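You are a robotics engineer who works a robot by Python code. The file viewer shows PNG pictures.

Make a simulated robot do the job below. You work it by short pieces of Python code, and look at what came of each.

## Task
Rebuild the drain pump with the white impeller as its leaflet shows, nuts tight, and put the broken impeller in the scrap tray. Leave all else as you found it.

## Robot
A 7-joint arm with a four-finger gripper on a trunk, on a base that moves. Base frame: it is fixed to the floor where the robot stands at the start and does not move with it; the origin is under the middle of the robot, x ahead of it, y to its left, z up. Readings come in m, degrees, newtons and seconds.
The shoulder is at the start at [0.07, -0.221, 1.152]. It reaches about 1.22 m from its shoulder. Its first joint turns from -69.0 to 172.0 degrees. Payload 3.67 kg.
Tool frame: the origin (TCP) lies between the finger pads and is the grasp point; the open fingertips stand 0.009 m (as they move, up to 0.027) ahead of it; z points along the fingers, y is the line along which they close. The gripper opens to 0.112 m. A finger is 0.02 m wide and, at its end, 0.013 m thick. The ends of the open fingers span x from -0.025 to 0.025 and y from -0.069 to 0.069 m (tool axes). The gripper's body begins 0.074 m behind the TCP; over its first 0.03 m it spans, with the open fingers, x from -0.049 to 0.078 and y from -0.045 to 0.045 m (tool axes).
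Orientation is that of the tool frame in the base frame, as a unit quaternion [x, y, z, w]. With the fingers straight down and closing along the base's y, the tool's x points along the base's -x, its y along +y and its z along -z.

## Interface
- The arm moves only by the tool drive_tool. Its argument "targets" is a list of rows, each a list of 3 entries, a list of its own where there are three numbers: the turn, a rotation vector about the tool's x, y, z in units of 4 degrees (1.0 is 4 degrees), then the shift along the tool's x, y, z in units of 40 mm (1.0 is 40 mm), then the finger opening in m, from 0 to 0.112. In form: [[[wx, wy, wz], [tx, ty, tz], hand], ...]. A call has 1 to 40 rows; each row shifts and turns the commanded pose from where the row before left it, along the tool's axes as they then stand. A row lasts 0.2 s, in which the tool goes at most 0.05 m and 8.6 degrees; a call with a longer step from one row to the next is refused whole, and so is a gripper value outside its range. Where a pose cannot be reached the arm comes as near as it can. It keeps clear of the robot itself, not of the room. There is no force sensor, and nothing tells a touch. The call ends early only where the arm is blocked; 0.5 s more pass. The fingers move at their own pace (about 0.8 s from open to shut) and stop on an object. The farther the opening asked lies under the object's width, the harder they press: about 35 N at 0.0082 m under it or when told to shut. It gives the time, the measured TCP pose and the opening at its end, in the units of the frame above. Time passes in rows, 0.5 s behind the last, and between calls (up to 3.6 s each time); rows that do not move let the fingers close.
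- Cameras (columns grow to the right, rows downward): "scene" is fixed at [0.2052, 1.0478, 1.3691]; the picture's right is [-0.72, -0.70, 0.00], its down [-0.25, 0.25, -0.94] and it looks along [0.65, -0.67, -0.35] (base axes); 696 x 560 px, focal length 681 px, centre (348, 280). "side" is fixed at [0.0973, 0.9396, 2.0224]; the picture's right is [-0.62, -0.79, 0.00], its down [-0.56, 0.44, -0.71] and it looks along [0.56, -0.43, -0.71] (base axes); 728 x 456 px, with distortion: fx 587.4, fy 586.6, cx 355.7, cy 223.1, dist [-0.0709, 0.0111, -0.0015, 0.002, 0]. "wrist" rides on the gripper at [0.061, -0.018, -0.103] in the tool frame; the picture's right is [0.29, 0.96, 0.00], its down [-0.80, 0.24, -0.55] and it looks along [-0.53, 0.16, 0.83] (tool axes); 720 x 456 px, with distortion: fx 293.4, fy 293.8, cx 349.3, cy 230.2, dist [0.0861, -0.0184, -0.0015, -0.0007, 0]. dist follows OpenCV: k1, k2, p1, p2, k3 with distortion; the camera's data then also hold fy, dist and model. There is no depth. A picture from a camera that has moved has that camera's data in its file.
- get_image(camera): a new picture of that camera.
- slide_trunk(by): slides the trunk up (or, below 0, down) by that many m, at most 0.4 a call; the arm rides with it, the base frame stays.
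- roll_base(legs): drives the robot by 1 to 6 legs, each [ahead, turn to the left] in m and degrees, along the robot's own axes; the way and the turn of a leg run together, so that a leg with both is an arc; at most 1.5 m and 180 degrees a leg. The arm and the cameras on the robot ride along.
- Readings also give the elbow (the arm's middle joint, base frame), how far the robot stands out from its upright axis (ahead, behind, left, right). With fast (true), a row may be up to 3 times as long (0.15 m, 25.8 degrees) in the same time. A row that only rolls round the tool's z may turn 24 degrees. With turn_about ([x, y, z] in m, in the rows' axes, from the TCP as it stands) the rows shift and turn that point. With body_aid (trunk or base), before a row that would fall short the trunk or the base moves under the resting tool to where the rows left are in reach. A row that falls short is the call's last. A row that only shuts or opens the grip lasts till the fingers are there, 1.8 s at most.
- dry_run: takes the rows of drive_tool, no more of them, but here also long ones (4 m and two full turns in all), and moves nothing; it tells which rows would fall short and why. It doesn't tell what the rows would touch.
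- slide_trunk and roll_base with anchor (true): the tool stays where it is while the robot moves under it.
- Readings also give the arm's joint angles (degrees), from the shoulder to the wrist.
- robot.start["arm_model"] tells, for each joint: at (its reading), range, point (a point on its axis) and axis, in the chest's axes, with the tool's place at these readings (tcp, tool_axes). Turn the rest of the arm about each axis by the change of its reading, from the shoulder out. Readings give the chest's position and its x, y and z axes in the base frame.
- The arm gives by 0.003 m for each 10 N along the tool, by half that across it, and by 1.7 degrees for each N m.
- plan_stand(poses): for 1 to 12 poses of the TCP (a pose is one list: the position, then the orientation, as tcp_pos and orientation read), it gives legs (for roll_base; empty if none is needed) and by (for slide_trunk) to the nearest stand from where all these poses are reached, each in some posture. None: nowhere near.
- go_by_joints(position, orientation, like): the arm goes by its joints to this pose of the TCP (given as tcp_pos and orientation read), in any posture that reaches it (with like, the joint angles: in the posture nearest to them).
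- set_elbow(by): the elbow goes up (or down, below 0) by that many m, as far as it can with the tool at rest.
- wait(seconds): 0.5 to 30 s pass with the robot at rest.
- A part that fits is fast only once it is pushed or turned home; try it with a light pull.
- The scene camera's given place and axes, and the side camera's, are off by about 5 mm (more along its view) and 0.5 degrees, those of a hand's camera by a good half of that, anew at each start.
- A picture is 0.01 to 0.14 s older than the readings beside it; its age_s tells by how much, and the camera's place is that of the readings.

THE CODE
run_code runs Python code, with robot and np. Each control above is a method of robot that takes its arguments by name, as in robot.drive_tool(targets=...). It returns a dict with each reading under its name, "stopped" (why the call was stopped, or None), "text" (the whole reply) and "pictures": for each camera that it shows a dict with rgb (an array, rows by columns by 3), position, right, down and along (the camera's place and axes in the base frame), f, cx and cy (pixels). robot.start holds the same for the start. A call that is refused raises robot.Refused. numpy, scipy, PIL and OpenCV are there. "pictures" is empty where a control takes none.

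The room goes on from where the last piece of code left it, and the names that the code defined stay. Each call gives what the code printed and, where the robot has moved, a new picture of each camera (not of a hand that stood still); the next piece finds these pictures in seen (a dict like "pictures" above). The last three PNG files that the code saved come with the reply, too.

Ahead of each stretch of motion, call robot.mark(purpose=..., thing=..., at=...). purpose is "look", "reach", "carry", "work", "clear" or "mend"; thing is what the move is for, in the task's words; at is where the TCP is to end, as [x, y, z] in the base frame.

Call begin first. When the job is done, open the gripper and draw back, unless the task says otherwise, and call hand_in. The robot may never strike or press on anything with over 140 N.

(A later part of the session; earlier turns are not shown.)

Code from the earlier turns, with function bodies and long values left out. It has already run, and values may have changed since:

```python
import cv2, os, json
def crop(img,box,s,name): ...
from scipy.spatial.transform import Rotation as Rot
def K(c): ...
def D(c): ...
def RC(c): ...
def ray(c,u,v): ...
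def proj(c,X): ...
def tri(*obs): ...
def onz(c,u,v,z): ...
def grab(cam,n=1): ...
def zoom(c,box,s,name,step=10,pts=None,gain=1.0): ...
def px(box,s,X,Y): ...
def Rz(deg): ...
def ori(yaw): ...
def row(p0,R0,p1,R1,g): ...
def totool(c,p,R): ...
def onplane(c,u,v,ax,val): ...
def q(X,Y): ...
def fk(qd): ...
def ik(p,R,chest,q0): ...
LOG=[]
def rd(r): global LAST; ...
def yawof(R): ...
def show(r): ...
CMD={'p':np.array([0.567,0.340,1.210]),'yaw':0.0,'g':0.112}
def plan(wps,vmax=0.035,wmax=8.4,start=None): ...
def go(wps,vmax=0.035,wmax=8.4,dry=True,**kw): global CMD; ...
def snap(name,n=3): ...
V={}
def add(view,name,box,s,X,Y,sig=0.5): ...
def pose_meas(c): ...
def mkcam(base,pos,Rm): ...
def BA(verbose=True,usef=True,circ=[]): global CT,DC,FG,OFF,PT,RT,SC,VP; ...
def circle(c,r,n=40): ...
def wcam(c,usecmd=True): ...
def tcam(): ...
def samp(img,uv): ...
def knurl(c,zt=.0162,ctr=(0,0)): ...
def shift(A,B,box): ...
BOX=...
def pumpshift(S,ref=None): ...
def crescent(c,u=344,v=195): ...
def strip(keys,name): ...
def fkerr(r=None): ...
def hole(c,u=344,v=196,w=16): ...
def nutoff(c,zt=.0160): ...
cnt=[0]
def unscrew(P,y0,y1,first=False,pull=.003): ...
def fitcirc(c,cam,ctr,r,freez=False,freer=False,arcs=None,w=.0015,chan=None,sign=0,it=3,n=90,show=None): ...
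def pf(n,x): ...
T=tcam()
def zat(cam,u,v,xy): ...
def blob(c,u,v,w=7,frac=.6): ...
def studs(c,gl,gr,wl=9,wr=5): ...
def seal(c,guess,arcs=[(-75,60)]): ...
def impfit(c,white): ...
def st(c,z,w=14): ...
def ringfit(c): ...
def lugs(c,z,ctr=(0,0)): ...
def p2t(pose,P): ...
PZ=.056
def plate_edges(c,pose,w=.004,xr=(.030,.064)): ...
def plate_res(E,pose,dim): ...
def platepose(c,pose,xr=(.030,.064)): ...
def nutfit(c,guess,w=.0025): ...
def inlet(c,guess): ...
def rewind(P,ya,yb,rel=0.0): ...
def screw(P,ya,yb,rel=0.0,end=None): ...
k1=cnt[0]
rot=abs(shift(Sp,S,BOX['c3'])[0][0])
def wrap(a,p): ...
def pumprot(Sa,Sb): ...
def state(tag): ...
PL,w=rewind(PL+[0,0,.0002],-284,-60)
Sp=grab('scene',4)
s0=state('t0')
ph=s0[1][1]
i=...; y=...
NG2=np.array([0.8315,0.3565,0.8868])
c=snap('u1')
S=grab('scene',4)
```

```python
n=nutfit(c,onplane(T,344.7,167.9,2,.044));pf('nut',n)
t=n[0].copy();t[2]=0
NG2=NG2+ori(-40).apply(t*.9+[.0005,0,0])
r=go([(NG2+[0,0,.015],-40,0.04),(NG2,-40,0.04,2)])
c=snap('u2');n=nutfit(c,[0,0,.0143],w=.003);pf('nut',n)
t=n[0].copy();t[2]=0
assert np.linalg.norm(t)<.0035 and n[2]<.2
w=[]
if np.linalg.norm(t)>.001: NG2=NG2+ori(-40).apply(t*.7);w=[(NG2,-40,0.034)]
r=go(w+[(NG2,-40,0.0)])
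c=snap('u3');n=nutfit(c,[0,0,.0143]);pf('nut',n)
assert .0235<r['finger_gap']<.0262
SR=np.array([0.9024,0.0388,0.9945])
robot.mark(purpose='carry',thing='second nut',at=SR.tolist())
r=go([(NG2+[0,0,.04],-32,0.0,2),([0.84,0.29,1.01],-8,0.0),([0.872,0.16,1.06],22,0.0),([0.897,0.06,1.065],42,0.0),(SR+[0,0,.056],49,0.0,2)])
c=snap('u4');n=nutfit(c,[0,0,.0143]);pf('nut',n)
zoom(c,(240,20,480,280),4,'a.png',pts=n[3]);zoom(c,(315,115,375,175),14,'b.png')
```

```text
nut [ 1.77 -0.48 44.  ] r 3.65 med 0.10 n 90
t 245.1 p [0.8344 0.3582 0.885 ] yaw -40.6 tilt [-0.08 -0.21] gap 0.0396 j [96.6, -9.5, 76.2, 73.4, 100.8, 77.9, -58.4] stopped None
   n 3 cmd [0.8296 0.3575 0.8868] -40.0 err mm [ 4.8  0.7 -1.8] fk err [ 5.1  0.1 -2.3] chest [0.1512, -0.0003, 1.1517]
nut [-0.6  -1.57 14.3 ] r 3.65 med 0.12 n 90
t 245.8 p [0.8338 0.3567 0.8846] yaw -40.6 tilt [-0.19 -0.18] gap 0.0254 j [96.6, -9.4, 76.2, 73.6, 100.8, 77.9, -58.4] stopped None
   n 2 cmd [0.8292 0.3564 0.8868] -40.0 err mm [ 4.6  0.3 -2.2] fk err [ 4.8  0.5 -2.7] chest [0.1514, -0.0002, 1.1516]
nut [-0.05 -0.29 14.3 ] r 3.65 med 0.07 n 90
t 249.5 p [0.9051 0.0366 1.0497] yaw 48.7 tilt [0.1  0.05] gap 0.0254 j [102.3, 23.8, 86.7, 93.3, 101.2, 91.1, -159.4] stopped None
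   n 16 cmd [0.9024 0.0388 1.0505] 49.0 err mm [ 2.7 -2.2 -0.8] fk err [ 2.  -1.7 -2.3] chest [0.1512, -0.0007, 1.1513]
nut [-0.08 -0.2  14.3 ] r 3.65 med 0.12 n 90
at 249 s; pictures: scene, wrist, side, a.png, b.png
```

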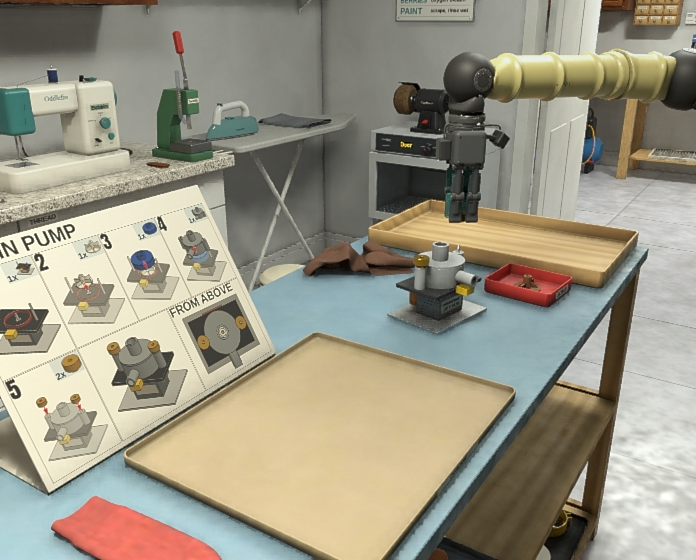

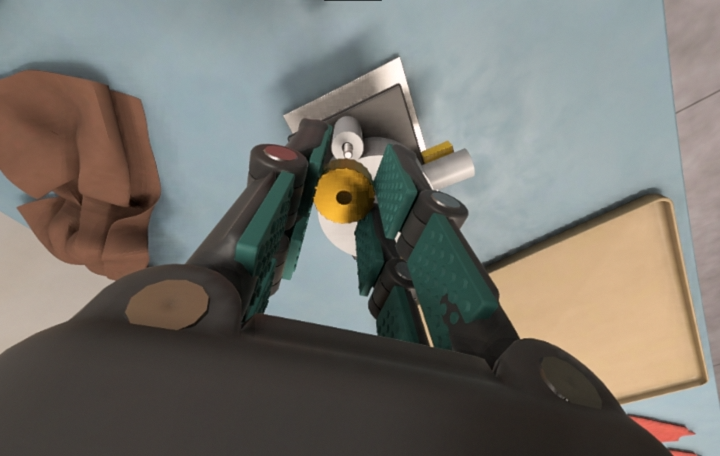

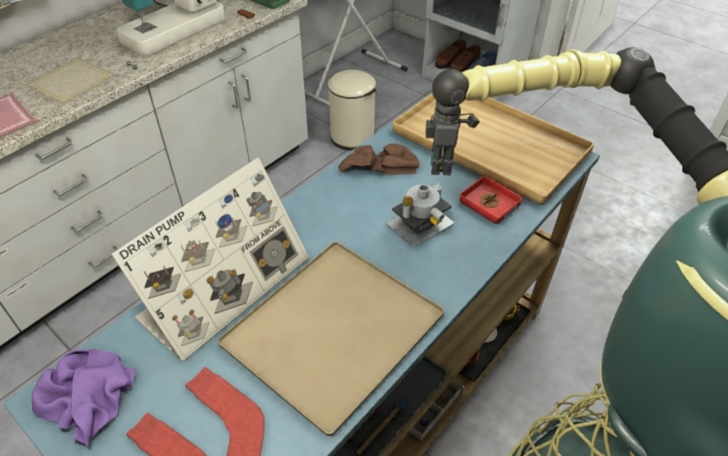

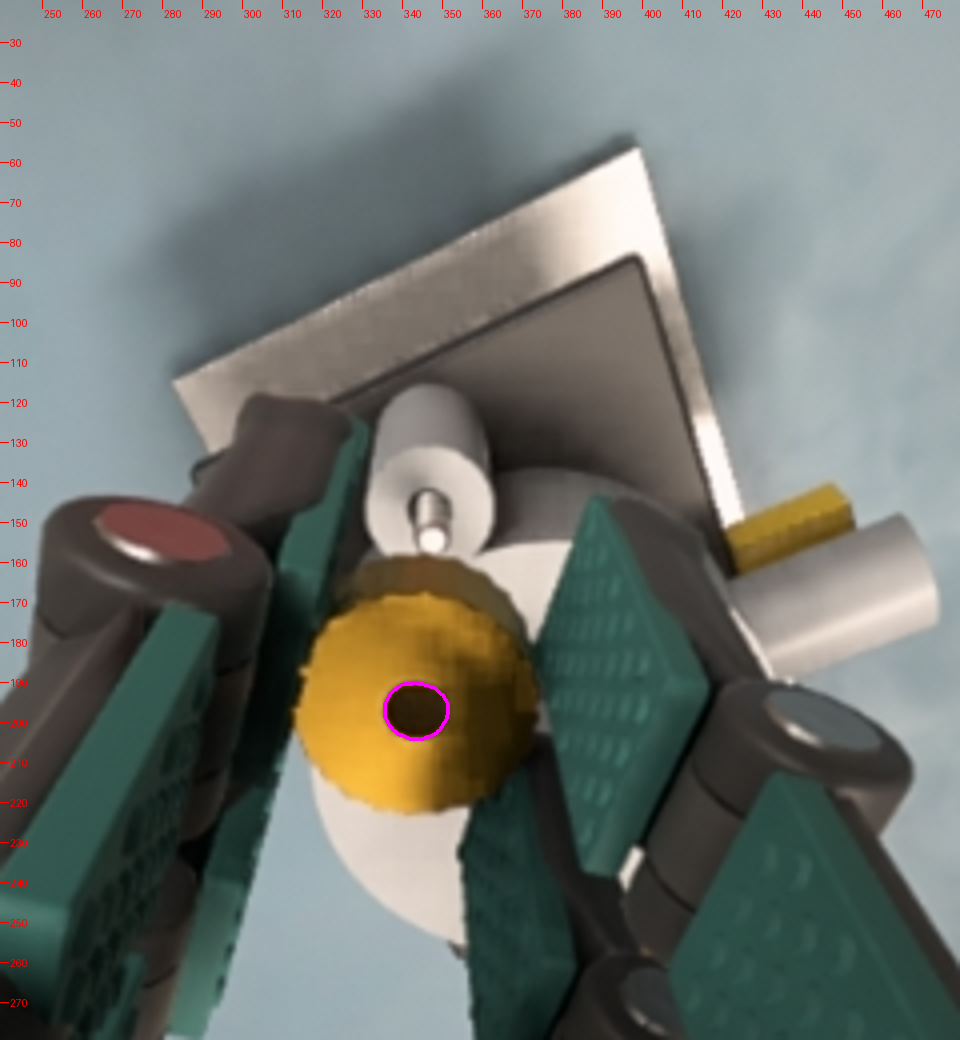

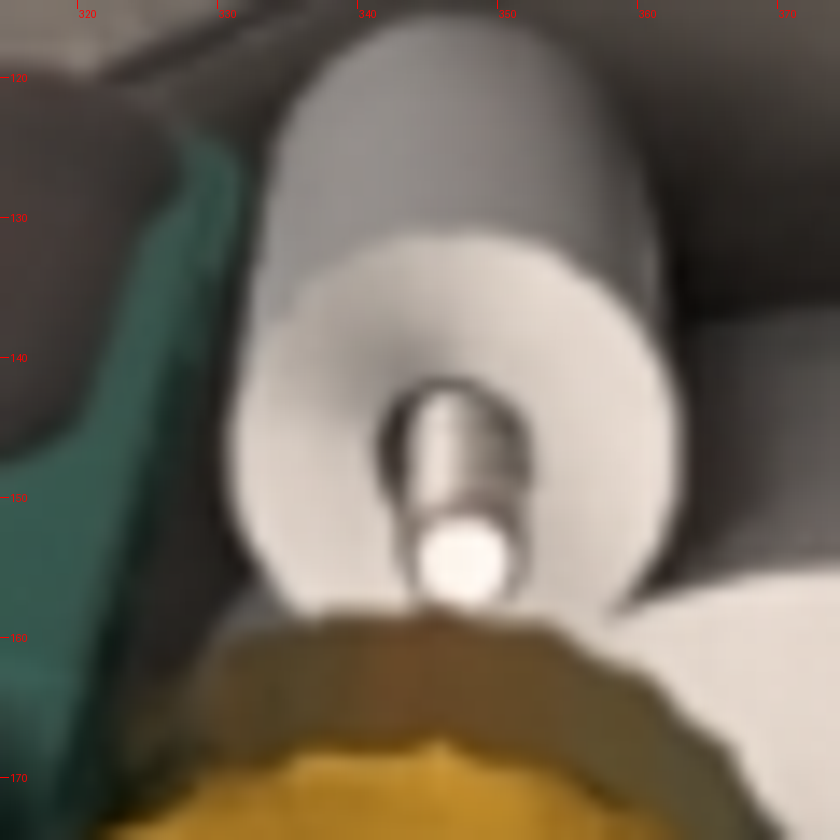

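```python
sb=blob(c,347.6,154.7,4,.6);zs=.0767;sp=onplane(T,*sb,2,zs);print('stud',sb,sp*1000)
def corner(c,stud,ang=-40.5):
    """plate corner in the tool frame, given a guess of the stud top"""
    img=cv2.GaussianBlur(c['rgb'].astype(float).mean(2),(0,0),.6);a=np.radians(ang)
    pose=np.r_[stud[0]-.05425*np.cos(a),stud[1]-.05425*np.sin(a),stud[2],ang];o=np.linspace(-.004,.004,61);L=[];EE=[]
    for k in(0,1):
        E=[]
        for s in(np.linspace(.005,.042,20) if k==0 else np.linspace(.035,.063,20)):
            P=np.c_[.0683+o,s+0*o,PZ+0*o] if k==0 else np.c_[s+0*o,.0468+o,PZ+0*o]
            uv=proj(T,p2t(pose,P));g=np.gradient(samp(img,uv));j=int(np.clip(np.argmax(g),1,59))
            den=g[j-1]-2*g[j]+g[j+1];dj=.5*(g[j-1]-g[j+1])/den if den else 0
            e=uv[j]+dj*(uv[j+1]-uv[j]);EE.append(e);E.append(onplane(T,*e,2,stud[2]+PZ)[:2])
        vx,vy,x0,y0=cv2.fitLine(np.array(E,np.float32)*1000,cv2.DIST_HUBER,0.1,.001,.001).ravel();L.append((np.array([x0,y0]),np.array([vx,vy])))
    s=np.linalg.solve(np.c_[L[0][1],-L[1][1]],L[1][0]-L[0][0])
    return (L[0][0]+s[0]*L[0][1])/1000,[np.degrees(np.arctan(l[1][1]/l[1][0])) for l in L],np.array(EE)
k0,an,EE=corner(c,sp);print(k0*1000,an);RELR=sp[:2]-k0;print(RELR*1000,np.linalg.norm(RELR))
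NC=np.array([-.0001,-.0002,0]);t=sp-NC;t[2]=0
SR=SR+ori(49).apply(t*.7);print(SR)
r=go([(SR+[0,0,.0125],49,0.0,3)])
c=snap('u5');zs=.0767-.0435
k1,an,EE=corner(c,np.r_[0,0,zs]);t=np.r_[k1+RELR,0]-NC;print('stud',t*1000,an)
zoom(c,(240,20,480,280),4,'a.png',pts=EE)
```

```text
stud [347.6272 154.7199] [-1.9381  2.3494 76.7   ]
[40.1847 28.5877] [np.float32(49.492764), np.float32(-40.71729)]
[-42.1228 -26.2383] 0.04962637995215983
[0.9019 0.0409 0.9945]
t 250.5 p [0.9036 0.0391 1.0052] yaw 48.7 tilt [ 0.14 -0.31] gap 0.0254 j [99.6, 23.7, 85.6, 94.1, 98.6, 89.1, -158.7] stopped None
   n 3 cmd [0.9019 0.0409 1.007 ] 49.0 err mm [ 1.7 -1.8 -1.8] fk err [ 2.1 -1.  -2.3] chest [0.1513, -0.0007, 1.1511]
stud [0.37  0.148 0.   ] [np.float32(49.421356), np.float32(-40.6121)]
at 250 s; pictures: scene, wrist, side, a.png
```

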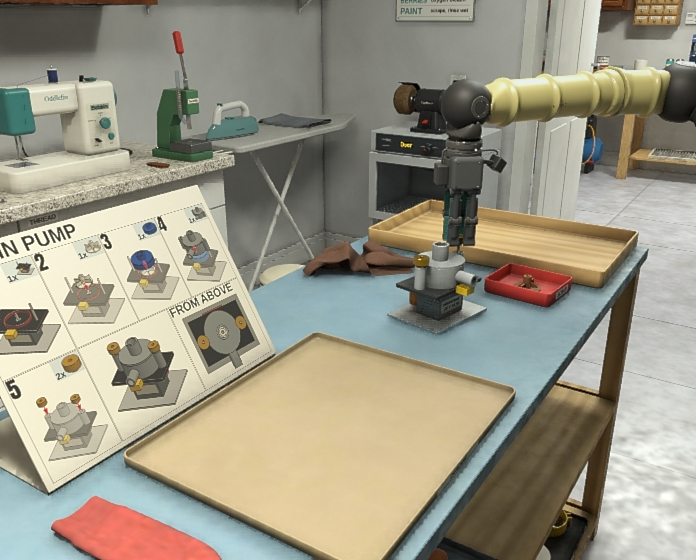

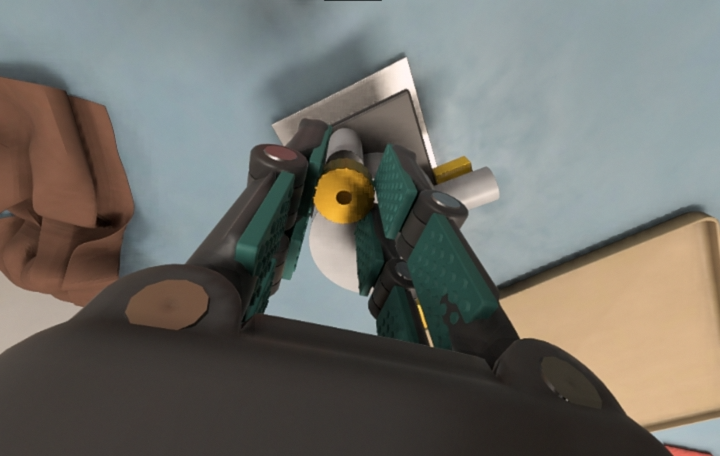

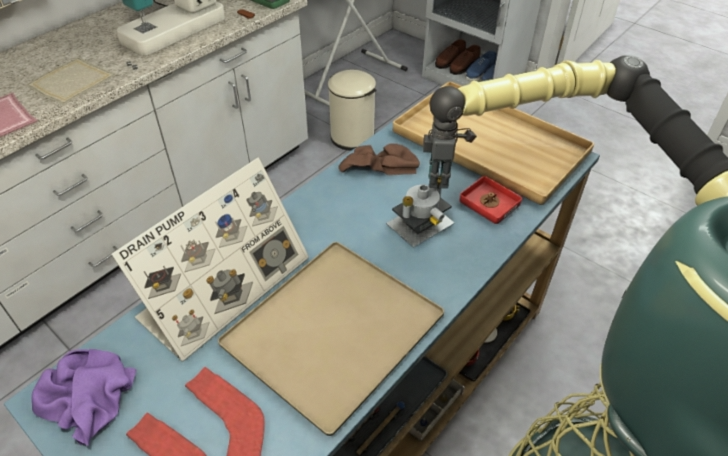

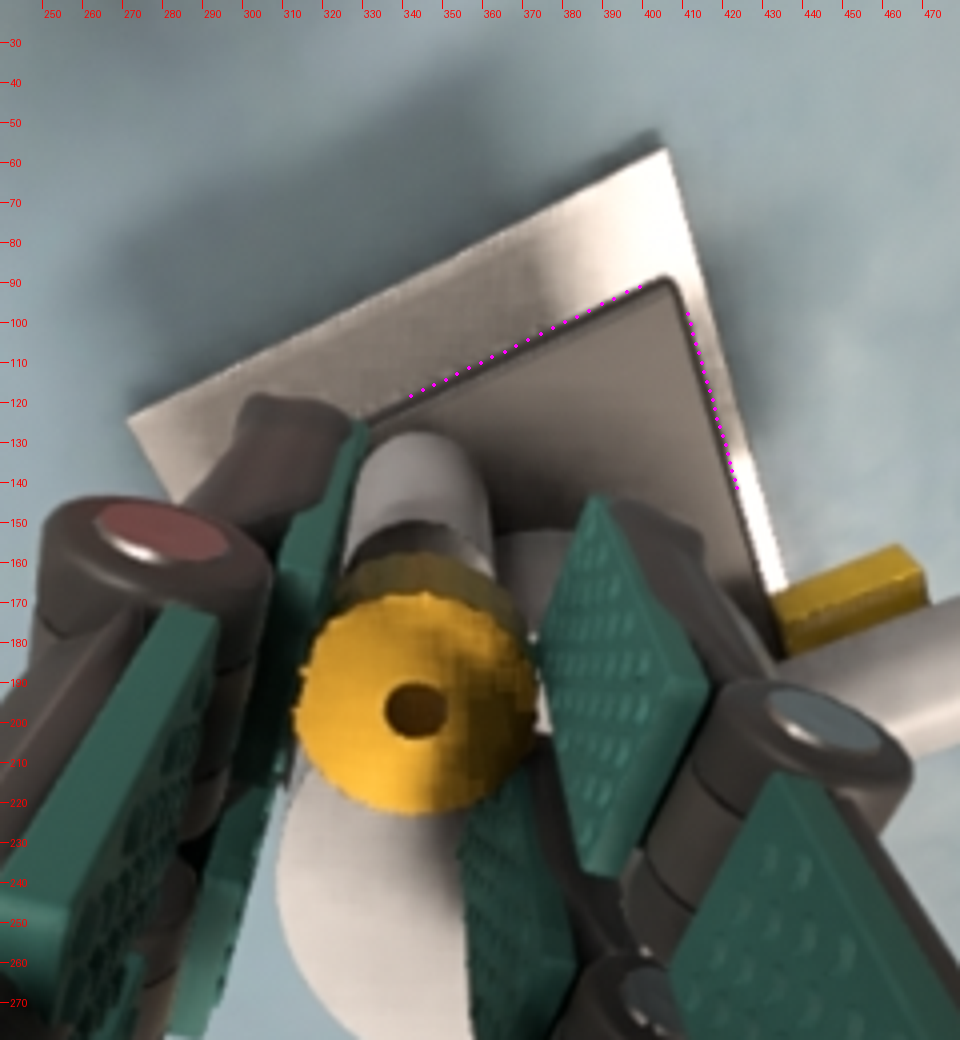

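```python
print(CMD, SR)
print(fkerr())
```

```text
{'p': array([0.9019, 0.0409, 1.007 ]), 'yaw': 49.0, 'g': 0.0} [0.9019 0.0409 0.9945]
[ 2.3527 -0.7519 -0.8928]
at 250 s; pictures: none, as the robot has not moved
```

```python
SR=np.array(SR)
go([(SR+[0,0,.005],49,0.0,3)])
print(fkerr())
c=snap('n2a',2)
n=nutfit(c,[0,0,.0143]);pf('nut',n)
print(RELR)
for zs in (.0165,.0185,.0205):
    cc=corner(c,[0,0,zs]);print(zs,cc[0]*1000,cc[1])
```

```text
t 251.3 p [0.9042 0.0399 0.9977] yaw 48.7 tilt [ 0.14 -0.31] gap 0.0254 j [99.3, 23.8, 85.3, 94.3, 98.3, 88.6, -158.6] stopped None
   n 3 cmd [0.9019 0.0409 0.9995] 49.0 err mm [ 2.3 -1.  -1.8] fk err [ 2.  -1.4 -1.4] chest [0.1515, -0.0007, 1.1511]
[ 2.0934 -1.1296  0.1734]
nut [-0.07 -0.2  14.3 ] r 3.65 med 0.09 n 90
[-0.0421 -0.0262]
0.0165 [42.646  23.5475] [np.float32(49.4357), np.float32(-40.452297)]
0.0185 [42.4401 23.9338] [np.float32(49.412914), np.float32(-40.605305)]
0.0205 [42.2962 24.3838] [np.float32(49.363018), np.float32(-40.582745)]
at 251 s; pictures: scene, wrist, side
```

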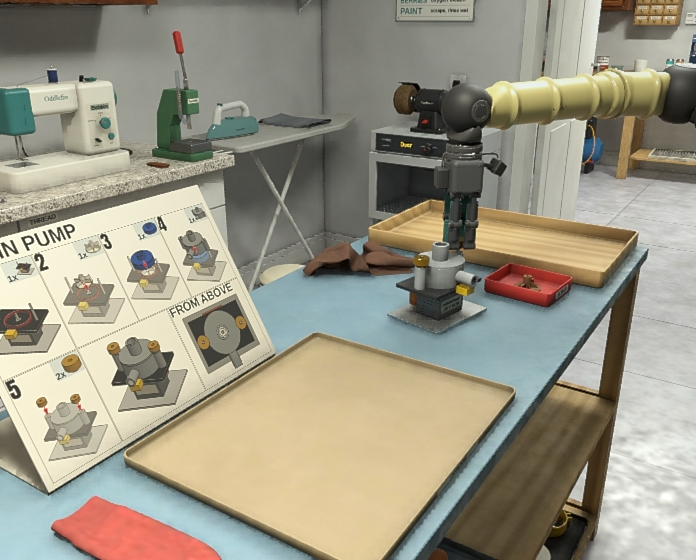

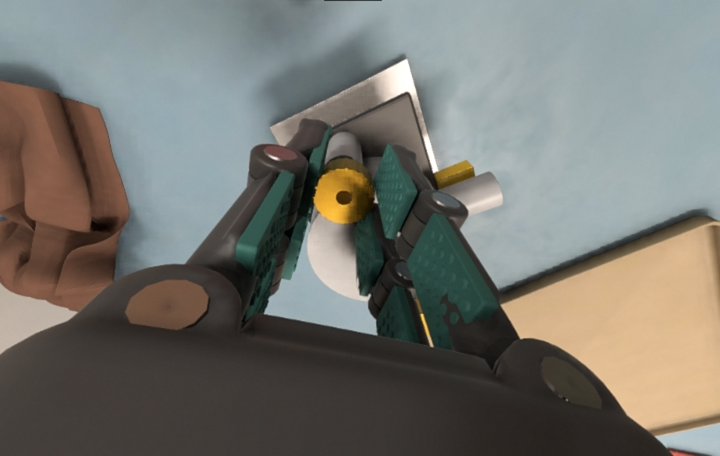

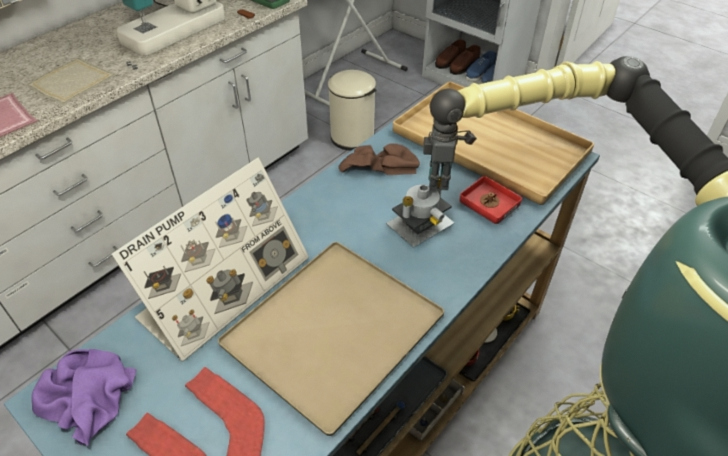

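```python
print(list(V.keys())[-12:])
print(PZ)
zoom(c,(290,110,400,240),6,'a.png')
for k in list(V.keys())[-4:]:
    for zs in (.0218,.024,.0293,.0315,.034):
        try:
            cc=corner(V[k],[0,0,zs]);print(k,zs,(cc[0]+RELR)*1000,cc[1])
        except Exception as e: print(k,e)
for l in LOG[-4:]: print(l[0],l[1]['tcp_pos'])
```

```text
['t1', 't2', 't3', 't4', 't5', 't6', 't7', 'u1', 'u2', 'u3', 'u4', 'u5']
0.056
u2 0.0218 [0.5773 4.9558] [np.float32(53.01026), np.float32(-25.972734)]
u2 0.024 [3.1504 0.0976] [np.float32(43.701477), np.float32(-33.193913)]
u2 0.0293 [2.9531 2.3459] [np.float32(47.42095), np.float32(-27.496807)]
u2 0.0315 [ 1.7951 -0.0729] [np.float32(43.75183), np.float32(-37.070618)]
u2 0.034 [0.6149 0.0759] [np.float32(46.736046), np.float32(-38.97423)]
u3 0.0218 [4.6032 2.55  ] [np.float32(44.611103), np.float32(-27.082745)]
u3 0.024 [1.0341 5.0006] [np.float32(53.678085), np.float32(-20.514803)]
u3 0.0293 [-0.6905  4.56  ] [np.float32(52.99447), np.float32(-24.394514)]
u3 0.0315 [-0.8122  5.3501] [np.float32(53.377773), np.float32(-23.925243)]
u3 0.034 [-2.2933  4.4511] [np.float32(54.044113), np.float32(-26.690348)]
u4 0.0218 [-5.263  -1.4703] [np.float32(49.33751), np.float32(-40.447826)]
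u4 0.024 [-5.6345 -0.9381] [np.float32(49.92653), np.float32(-40.217922)]
u4 0.0293 [-6.3753  0.4709] [np.float32(54.43812), np.float32(-39.955853)]
u4 0.0315 [-7.9176  2.0473] [np.float32(64.379425), np.float32(-39.97382)]
u4 0.034 [-6.3823  1.0485] [np.float32(60.4635), np.float32(-40.049217)]
u5 0.0218 [ 1.2585 -2.5195] [np.float32(49.355476), np.float32(-40.434807)]
u5 0.024 [ 1.0447 -2.0656] [np.float32(49.387314), np.float32(-40.506435)]
u5 0.0293 [ 0.5734 -0.9433] [np.float32(49.363255), np.float32(-40.672913)]
u5 0.0315 [ 0.4255 -0.4193] [np.float32(49.38924), np.float32(-40.559208)]
u5 0.034 [0.1848 0.1053] [np.float32(49.43263), np.float32(-40.605976)]
{'p': array([0.8292, 0.3564, 0.8868]), 'yaw': -40.0, 'g': 0.0} [0.8338, 0.3567, 0.8846]
{'p': array([0.9024, 0.0388, 1.0505]), 'yaw': 49.0, 'g': 0.0} [0.9051, 0.0366, 1.0497]
{'p': array([0.9019, 0.0409, 1.007 ]), 'yaw': 49.0, 'g': 0.0} [0.9036, 0.0391, 1.0052]
{'p': array([0.9019, 0.0409, 0.9995]), 'yaw': 49.0, 'g': 0.0} [0.9042, 0.0399, 0.9977]
at 251 s; pictures: a.png
```

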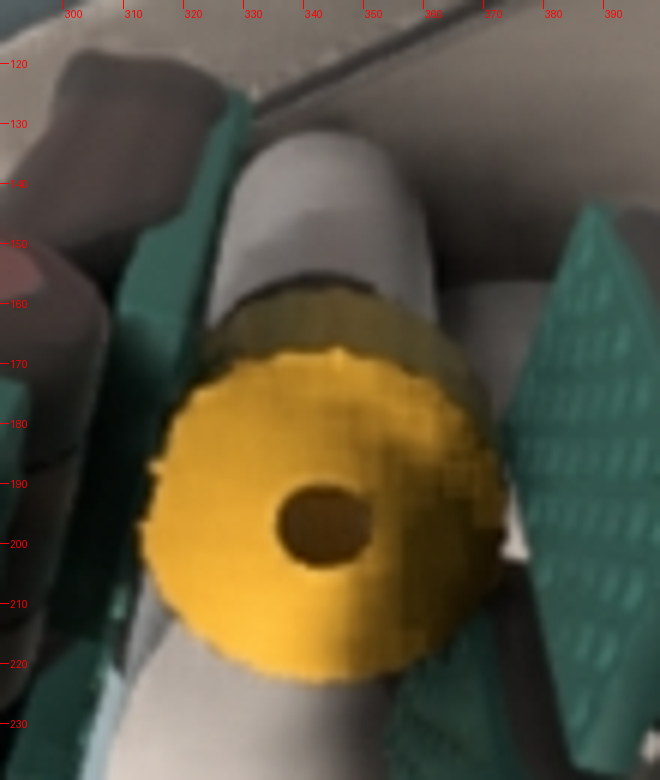

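```python
cc=corner(c,[0,0,.0263]);print((cc[0]+RELR)*1000,cc[1])
go([(SR-[0,0,.002],49,0.0,3)])
print(fkerr())
c=snap('n2b',2)
n=nutfit(c,[0,0,.0143]);pf('nut',n)
for zs in (.0193,.0213):
    cc=corner(c,[0,0,zs]);print(zs,(cc[0]+RELR)*1000,cc[1])
zoom(c,(290,110,400,240),6,'a.png')
```

```text
[-0.3324 -0.5989] [np.float32(49.265984), np.float32(-40.64969)]
t 252.1 p [0.9047 0.0401 0.9935] yaw 48.7 tilt [ 0.25 -0.27] gap 0.0254 j [99.1, 23.8, 85.1, 94.4, 97.9, 88.3, -158.5] stopped None
   n 3 cmd [0.9019 0.0409 0.9925] 49.0 err mm [ 2.8 -0.8  1. ] fk err [ 2.1 -1.7  1.8] chest [0.1511, -0.0009, 1.1512]
[ 2.5299 -1.1118  2.8831]
nut [-0.03 -0.16 14.3 ] r 3.65 med 0.14 n 90
0.0193 [ 0.0376 -0.6258] [np.float32(49.548115), np.float32(-40.54358)]
0.0213 [-0.1685 -0.1735] [np.float32(49.606018), np.float32(-40.610638)]
at 252 s; pictures: scene, wrist, side, a.png
```

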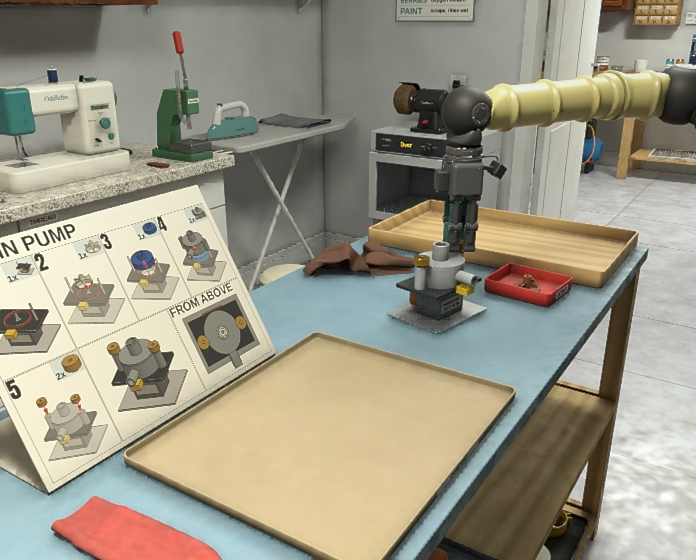

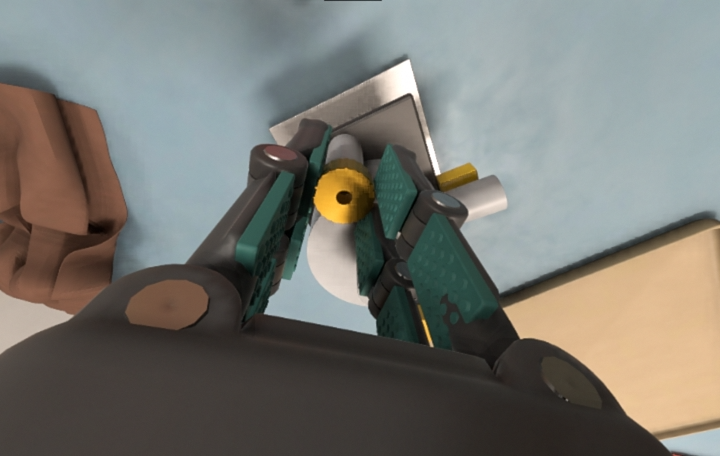

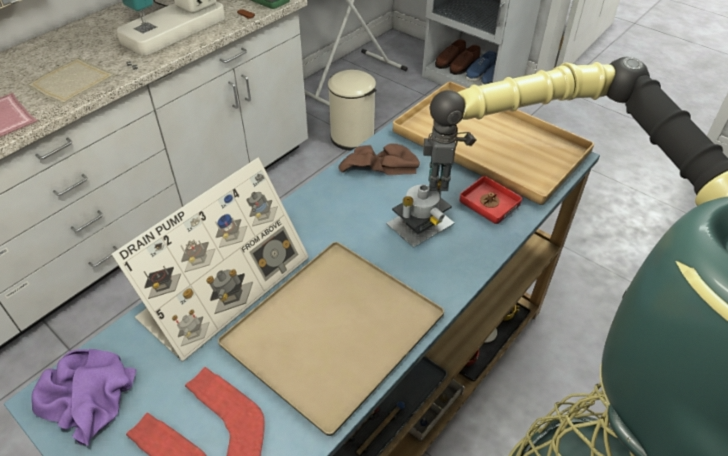

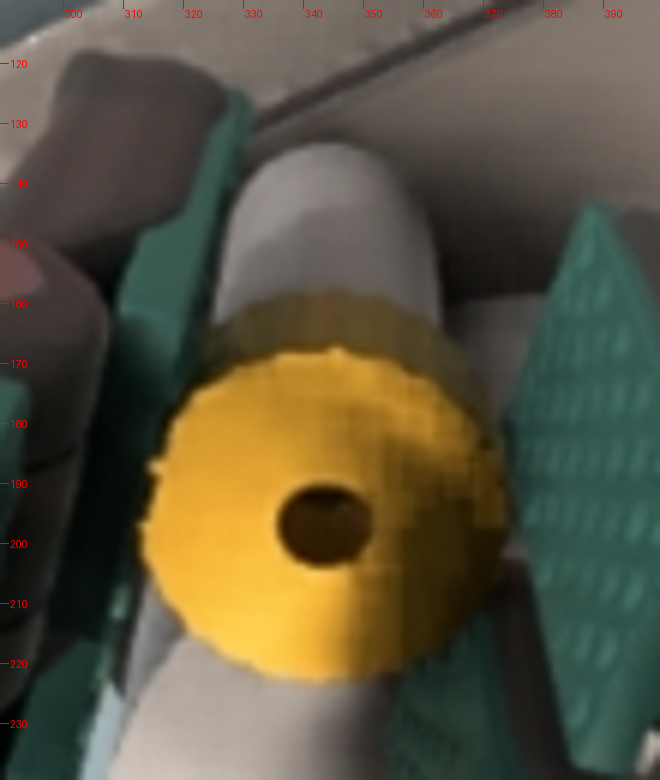

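```python
robot.mark(purpose='work',thing='second nut',at=[float(x) for x in SR])
S_b=grab('scene',2)
Q=CMD['p'].copy()+[0,0,.0005]
go([(Q,-115,0.0),(Q+[.0005,0,-.0008],-123,0.0),(Q+[.0005,0,-.0008],-288,0.0)])
print(fkerr())
c=snap('n2c',2);n=nutfit(c,[0,0,.0143]);pf('nut',n)
go([(CMD['p']+[0,0,.005],-288,0.0,2)])
print(fkerr())
c=snap('n2d',2);n=nutfit(c,[0,0,.0143]);pf('nut',n)
strip(['n2b','n2c','n2d'],'a.png')
```

```text
t 258.4 p [0.9034 0.0394 0.9923] yaw 71.6 tilt [0.12 0.23] gap 0.0254 j [117.6, 18.3, 59.6, 94.4, 116.3, 69.0, 172.3] stopped None
   n 29 cmd [0.9024 0.0409 0.9922] -288.0 err mm [ 1.  -1.5  0.1] fk err [ 1.  -2.  -0.2] chest [0.1503, -0.0013, 1.1519]
[ 2.1508 -1.1917  0.0247]
nut [-0.06 -0.19 14.3 ] r 3.65 med 0.14 n 90
t 259.1 p [0.9037 0.0393 0.9924] yaw 71.6 tilt [0.12 0.23] gap 0.0254 j [117.7, 18.4, 59.6, 94.5, 116.3, 69.0, 172.3] stopped None
   n 2 cmd [0.9024 0.0409 0.9972] -288.0 err mm [ 1.3 -1.6 -4.8] fk err [ 1.7 -2.3 -4.2] chest [0.1514, -0.0008, 1.1524]
[ 1.9397 -1.9548 -3.9417]
nut [-0.06 -0.2  14.3 ] r 3.65 med 0.18 n 90
at 259 s; pictures: scene, wrist, side, a.png
```

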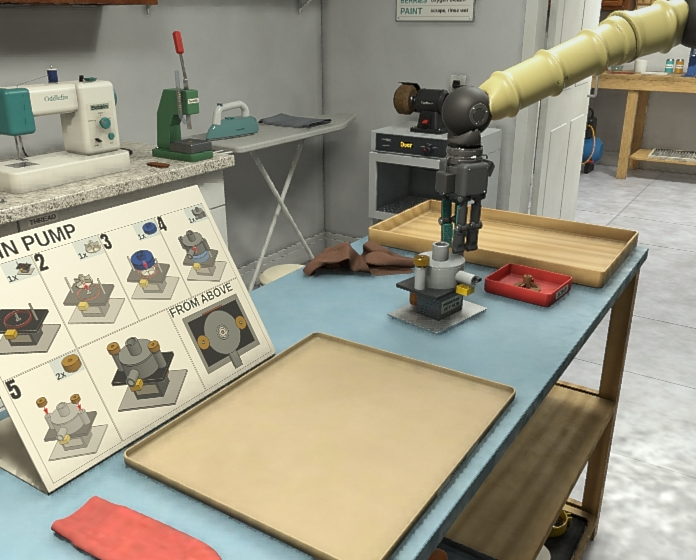

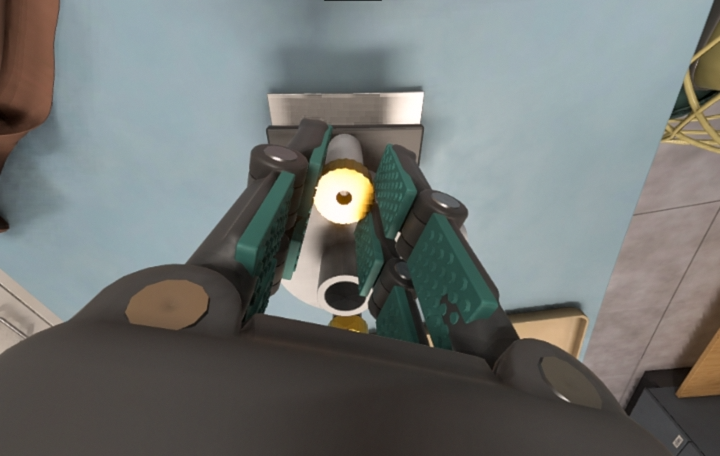

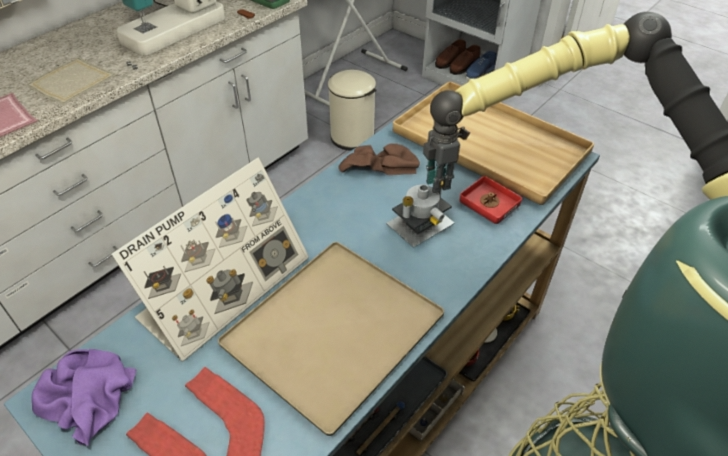

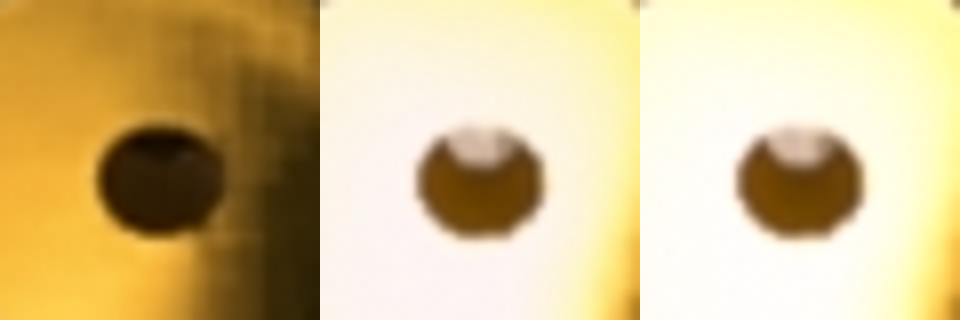

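```python
print(pumprot(S_b,grab('scene',2)))
PR=np.array([SR[0],SR[1],0.9945])
tot=337
PR=screw(PR,ya=-288,yb=45,rel=-.0025,end=-275);tot+=320
print(PR,tot,pumprot(S_b,grab('scene',2)))
strip(['n2d','g%d'%cnt[0],'e%d'%cnt[0]],'a.png')
```

```text
(np.float64(0.1966135254899005), array([-0.124,  0.727,  0.   ]))
t 263.2 p [0.9043 0.0408 0.9931] yaw 44.6 tilt [-0.09  0.21] gap 0.0353 j [98.1, 23.9, 86.1, 94.3, 97.5, 88.7, -154.5] stopped None
   n 19 cmd [0.9019 0.0409 0.9945] 45.0 err mm [ 2.4 -0.1 -1.4] fk err [ 3.7  0.1 -2. ] chest [0.1528, 0.0001, 1.1524]
   nut [ 0.29 -1.46 15.2 ] r 3.65 med 0.12 n 87
t 267.3 p [0.9039 0.0399 0.9907] yaw 84.2 tilt [-0.25 -0.07] gap 0.0258 j [113.5, 20.2, 65.2, 94.2, 111.9, 73.5, 161.6] stopped None
   n 17 cmd [0.903  0.04   0.9932] -275.0 err mm [ 0.9 -0.1 -2.5] fk err [ 1.6  0.1 -1.7] chest [0.1514, 0.0005, 1.1521]
   nut end [-0.1   0.02 15.2 ] r 3.65 med 0.10 n 90
   fkerr [ 1.7 -0.7 -1.7] knurl (np.float64(0.142), np.float64(7.4)) (np.float64(0.065), np.float64(2.6))
[0.9026 0.04   0.9935] 657 (np.float64(-0.08732704381670553), array([0.6218, 0.1006, 0.    ]))
at 267 s; pictures: scene, wrist, side, a.png
```

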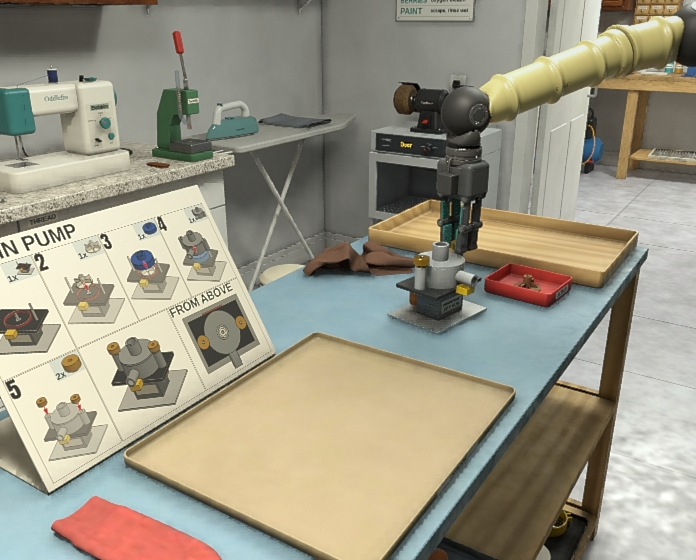

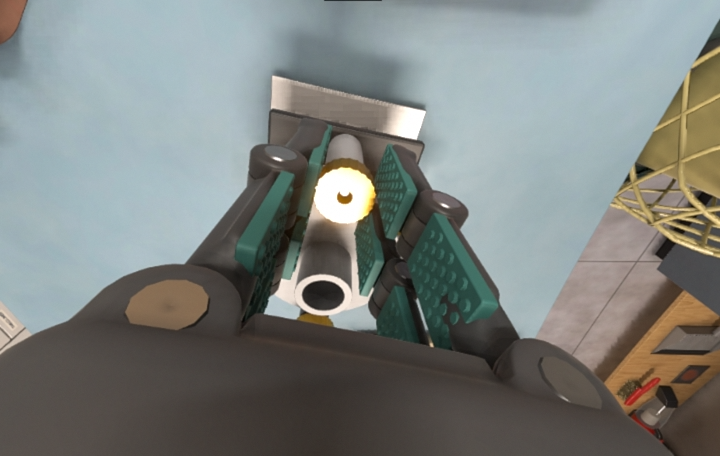

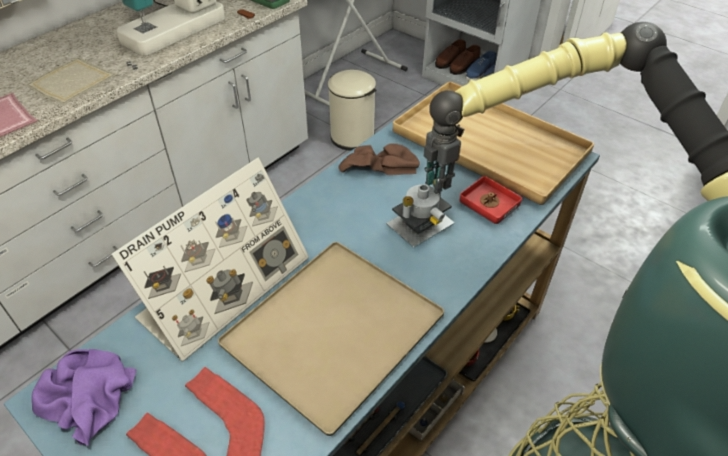

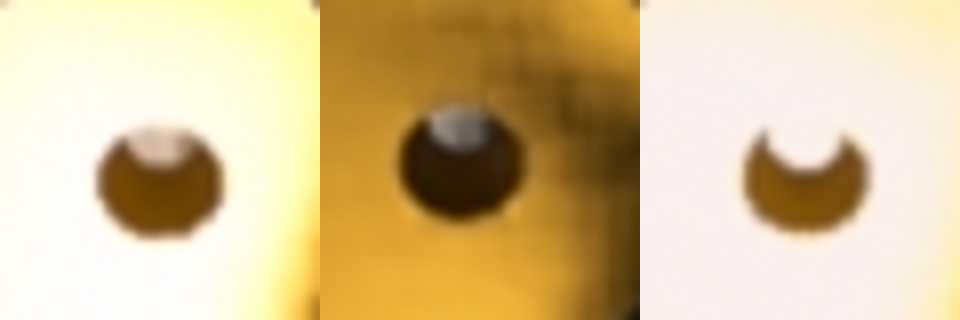

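```python
PR=screw(PR+[0,0,.0001],ya=-275,yb=45,end=-275);tot+=320
pr=pumprot(S_b,grab('scene',2));print(PR,tot,pr)
assert abs(pr[0])<1.5
PR=screw(PR+[0,0,.0001],ya=-275,yb=45,end=-275);tot+=320
print(PR,tot,pumprot(S_b,grab('scene',2)))
strip(['g%d'%(cnt[0]-1),'e%d'%(cnt[0]-1),'g%d'%cnt[0],'e%d'%cnt[0]],'a.png')
```

```text
t 271.8 p [0.9043 0.0396 0.9905] yaw 44.6 tilt [-0.04  0.11] gap 0.0357 j [97.0, 24.0, 87.6, 94.3, 96.5, 89.9, -154.5] stopped None
   n 18 cmd [0.9026 0.04   0.9936] 45.0 err mm [ 1.7 -0.4 -3.1] fk err [ 1.6 -0.8 -2.7] chest [0.1511, -0.0009, 1.1505]
   nut [ 0.42 -0.37 15.2 ] r 3.65 med 0.09 n 87
t 275.7 p [0.9054 0.0398 0.9893] yaw 84.2 tilt [-0.24  0.09] gap 0.0251 j [110.6, 21.3, 69.0, 94.2, 108.9, 76.2, 162.8] stopped None
   n 16 cmd [0.903  0.04   0.9923] -275.0 err mm [ 2.4 -0.2 -3. ] fk err [ 1.6 -0.3 -1.3] chest [0.1511, -0.0003, 1.1534]
   nut end [-0.65 -0.07 15.2 ] r 3.65 med 0.11 n 90
   fkerr [ 2.  -0.5 -2.5] knurl (np.float64(0.141), np.float64(2.3)) (np.float64(0.137), np.float64(2.2))
[0.9026 0.04   0.9927] 977 (np.float64(-0.1198755495935968), array([0.7512, 0.131 , 0.    ]))
t 280.1 p [0.9056 0.0402 0.989 ] yaw 44.3 tilt [0. 0.] gap 0.0354 j [96.5, 24.0, 88.3, 94.2, 96.0, 90.5, -154.1] stopped None
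   n 18 cmd [0.9026 0.04   0.9928] 45.0 err mm [ 3.   0.2 -3.8] fk err [ 2.2 -0.3 -3.2] chest [0.1508, 0.0001, 1.1486]
   nut [-0.69 -0.09 15.2 ] r 3.65 med 0.06 n 89
t 284.1 p [0.9049 0.0397 0.9886] yaw 84.2 tilt [0. 0.] gap 0.0254 j [107.5, 22.3, 73.2, 94.4, 105.7, 79.3, 163.9] stopped None
   n 16 cmd [0.903  0.04   0.9915] -275.0 err mm [ 1.9 -0.3 -2.9] fk err [ 0.5 -0.8 -2.1] chest [0.151, -0.0008, 1.1523]
   nut end [-0.36 -0.2  15.2 ] r 3.65 med 0.10 n 89
   fkerr [ 1.  -0.4 -2.2] knurl (np.float64(0.131), np.float64(-1.9)) (np.float64(0.072), np.float64(-2.3))
[0.9026 0.04   0.9918] 1297 (np.float64(-0.05248183174198008), array([ 0.395 , -0.3073,  0.    ]))
at 284 s; pictures: scene, wrist, side, a.png
```

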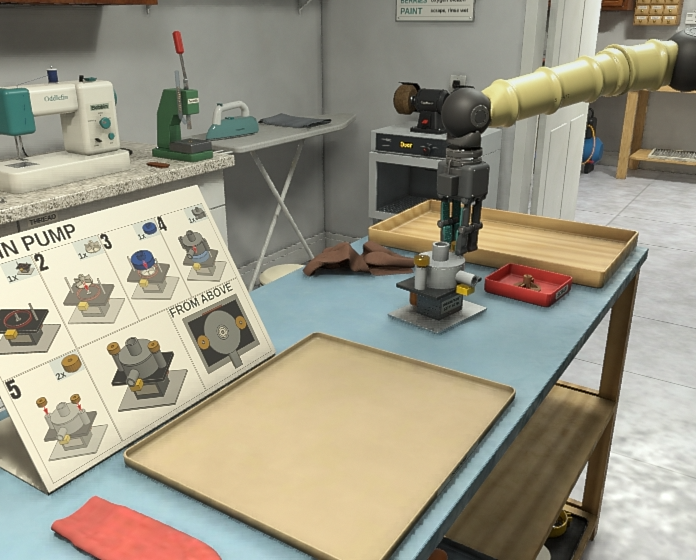

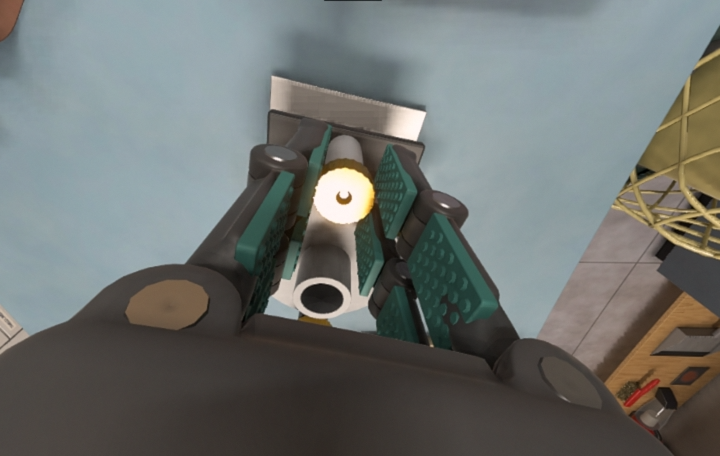

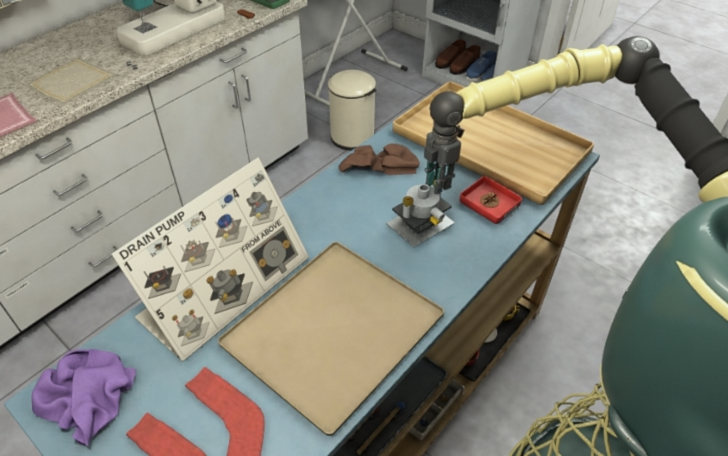

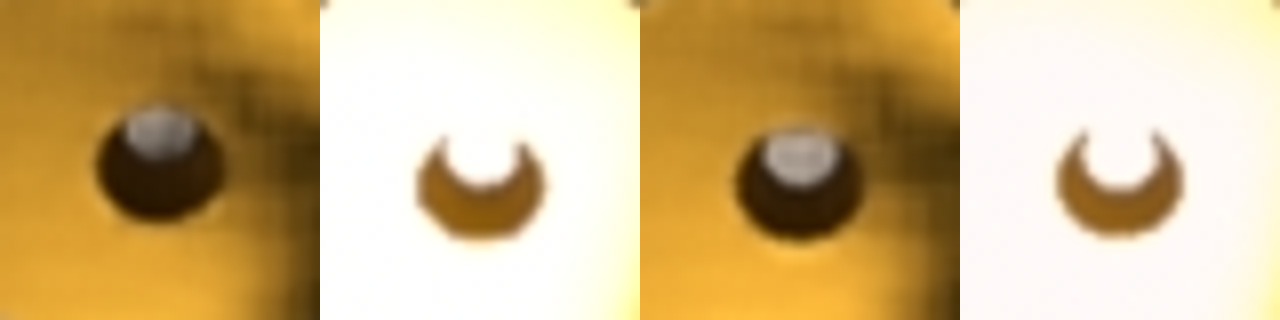

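```python
PR,w=rewind(PR+[0,0,.0002],-275,-40)
Sp=grab('scene',2)
Pp=PR+[.0003,0,-.002]
go(w+[(PR,-40,0.0),(Pp,-48,0.0),(Pp,-183,0.0)])
tot+=143
s0=state('v0');print(tot,s0,pumprot(Sp,grab('scene',2)))
print(knurl(V['g%d'%cnt[0]],.0152)[24])
```

```text
t 287.8 p [0.9069 0.0384 0.991 ] yaw -40.4 tilt [0. 0.] gap 0.0354 j [97.4, 23.9, 86.8, 94.2, 96.7, 89.4, -69.4] stopped None
   n 15 cmd [0.9026 0.04   0.992 ] -40.0 err mm [ 4.3 -1.6 -1. ] fk err [ 2.7 -1.  -1.1] chest [0.1513, -0.0009, 1.1528]
   nut [ 0.79 -0.91 15.2 ] r 3.65 med 0.09 n 81
t 290.1 p [0.905  0.0374 0.9886] yaw 176.3 tilt [ 0.11 -0.  ] gap 0.0248 j [101.5, 23.7, 81.5, 94.4, 100.1, 85.5, 73.1] stopped None
   n 9 cmd [0.9019 0.0398 0.99  ] -183.0 err mm [ 3.1 -2.4 -1.4] fk err [ 3.2 -2.5 -1.5] chest [0.1515, -0.0012, 1.149]
1440 (array([-0.478 , -0.1516, 15.2   ]), (np.float64(0.015), np.float64(4.0)), np.float64(-0.6656826713192459), np.float64(-0.58191806269474)) (np.float64(0.08808371865052562), array([0.03  , 0.3123, 0.    ]))
(np.float64(0.027), np.float64(5.9))
at 290 s; pictures: scene, wrist, side
```

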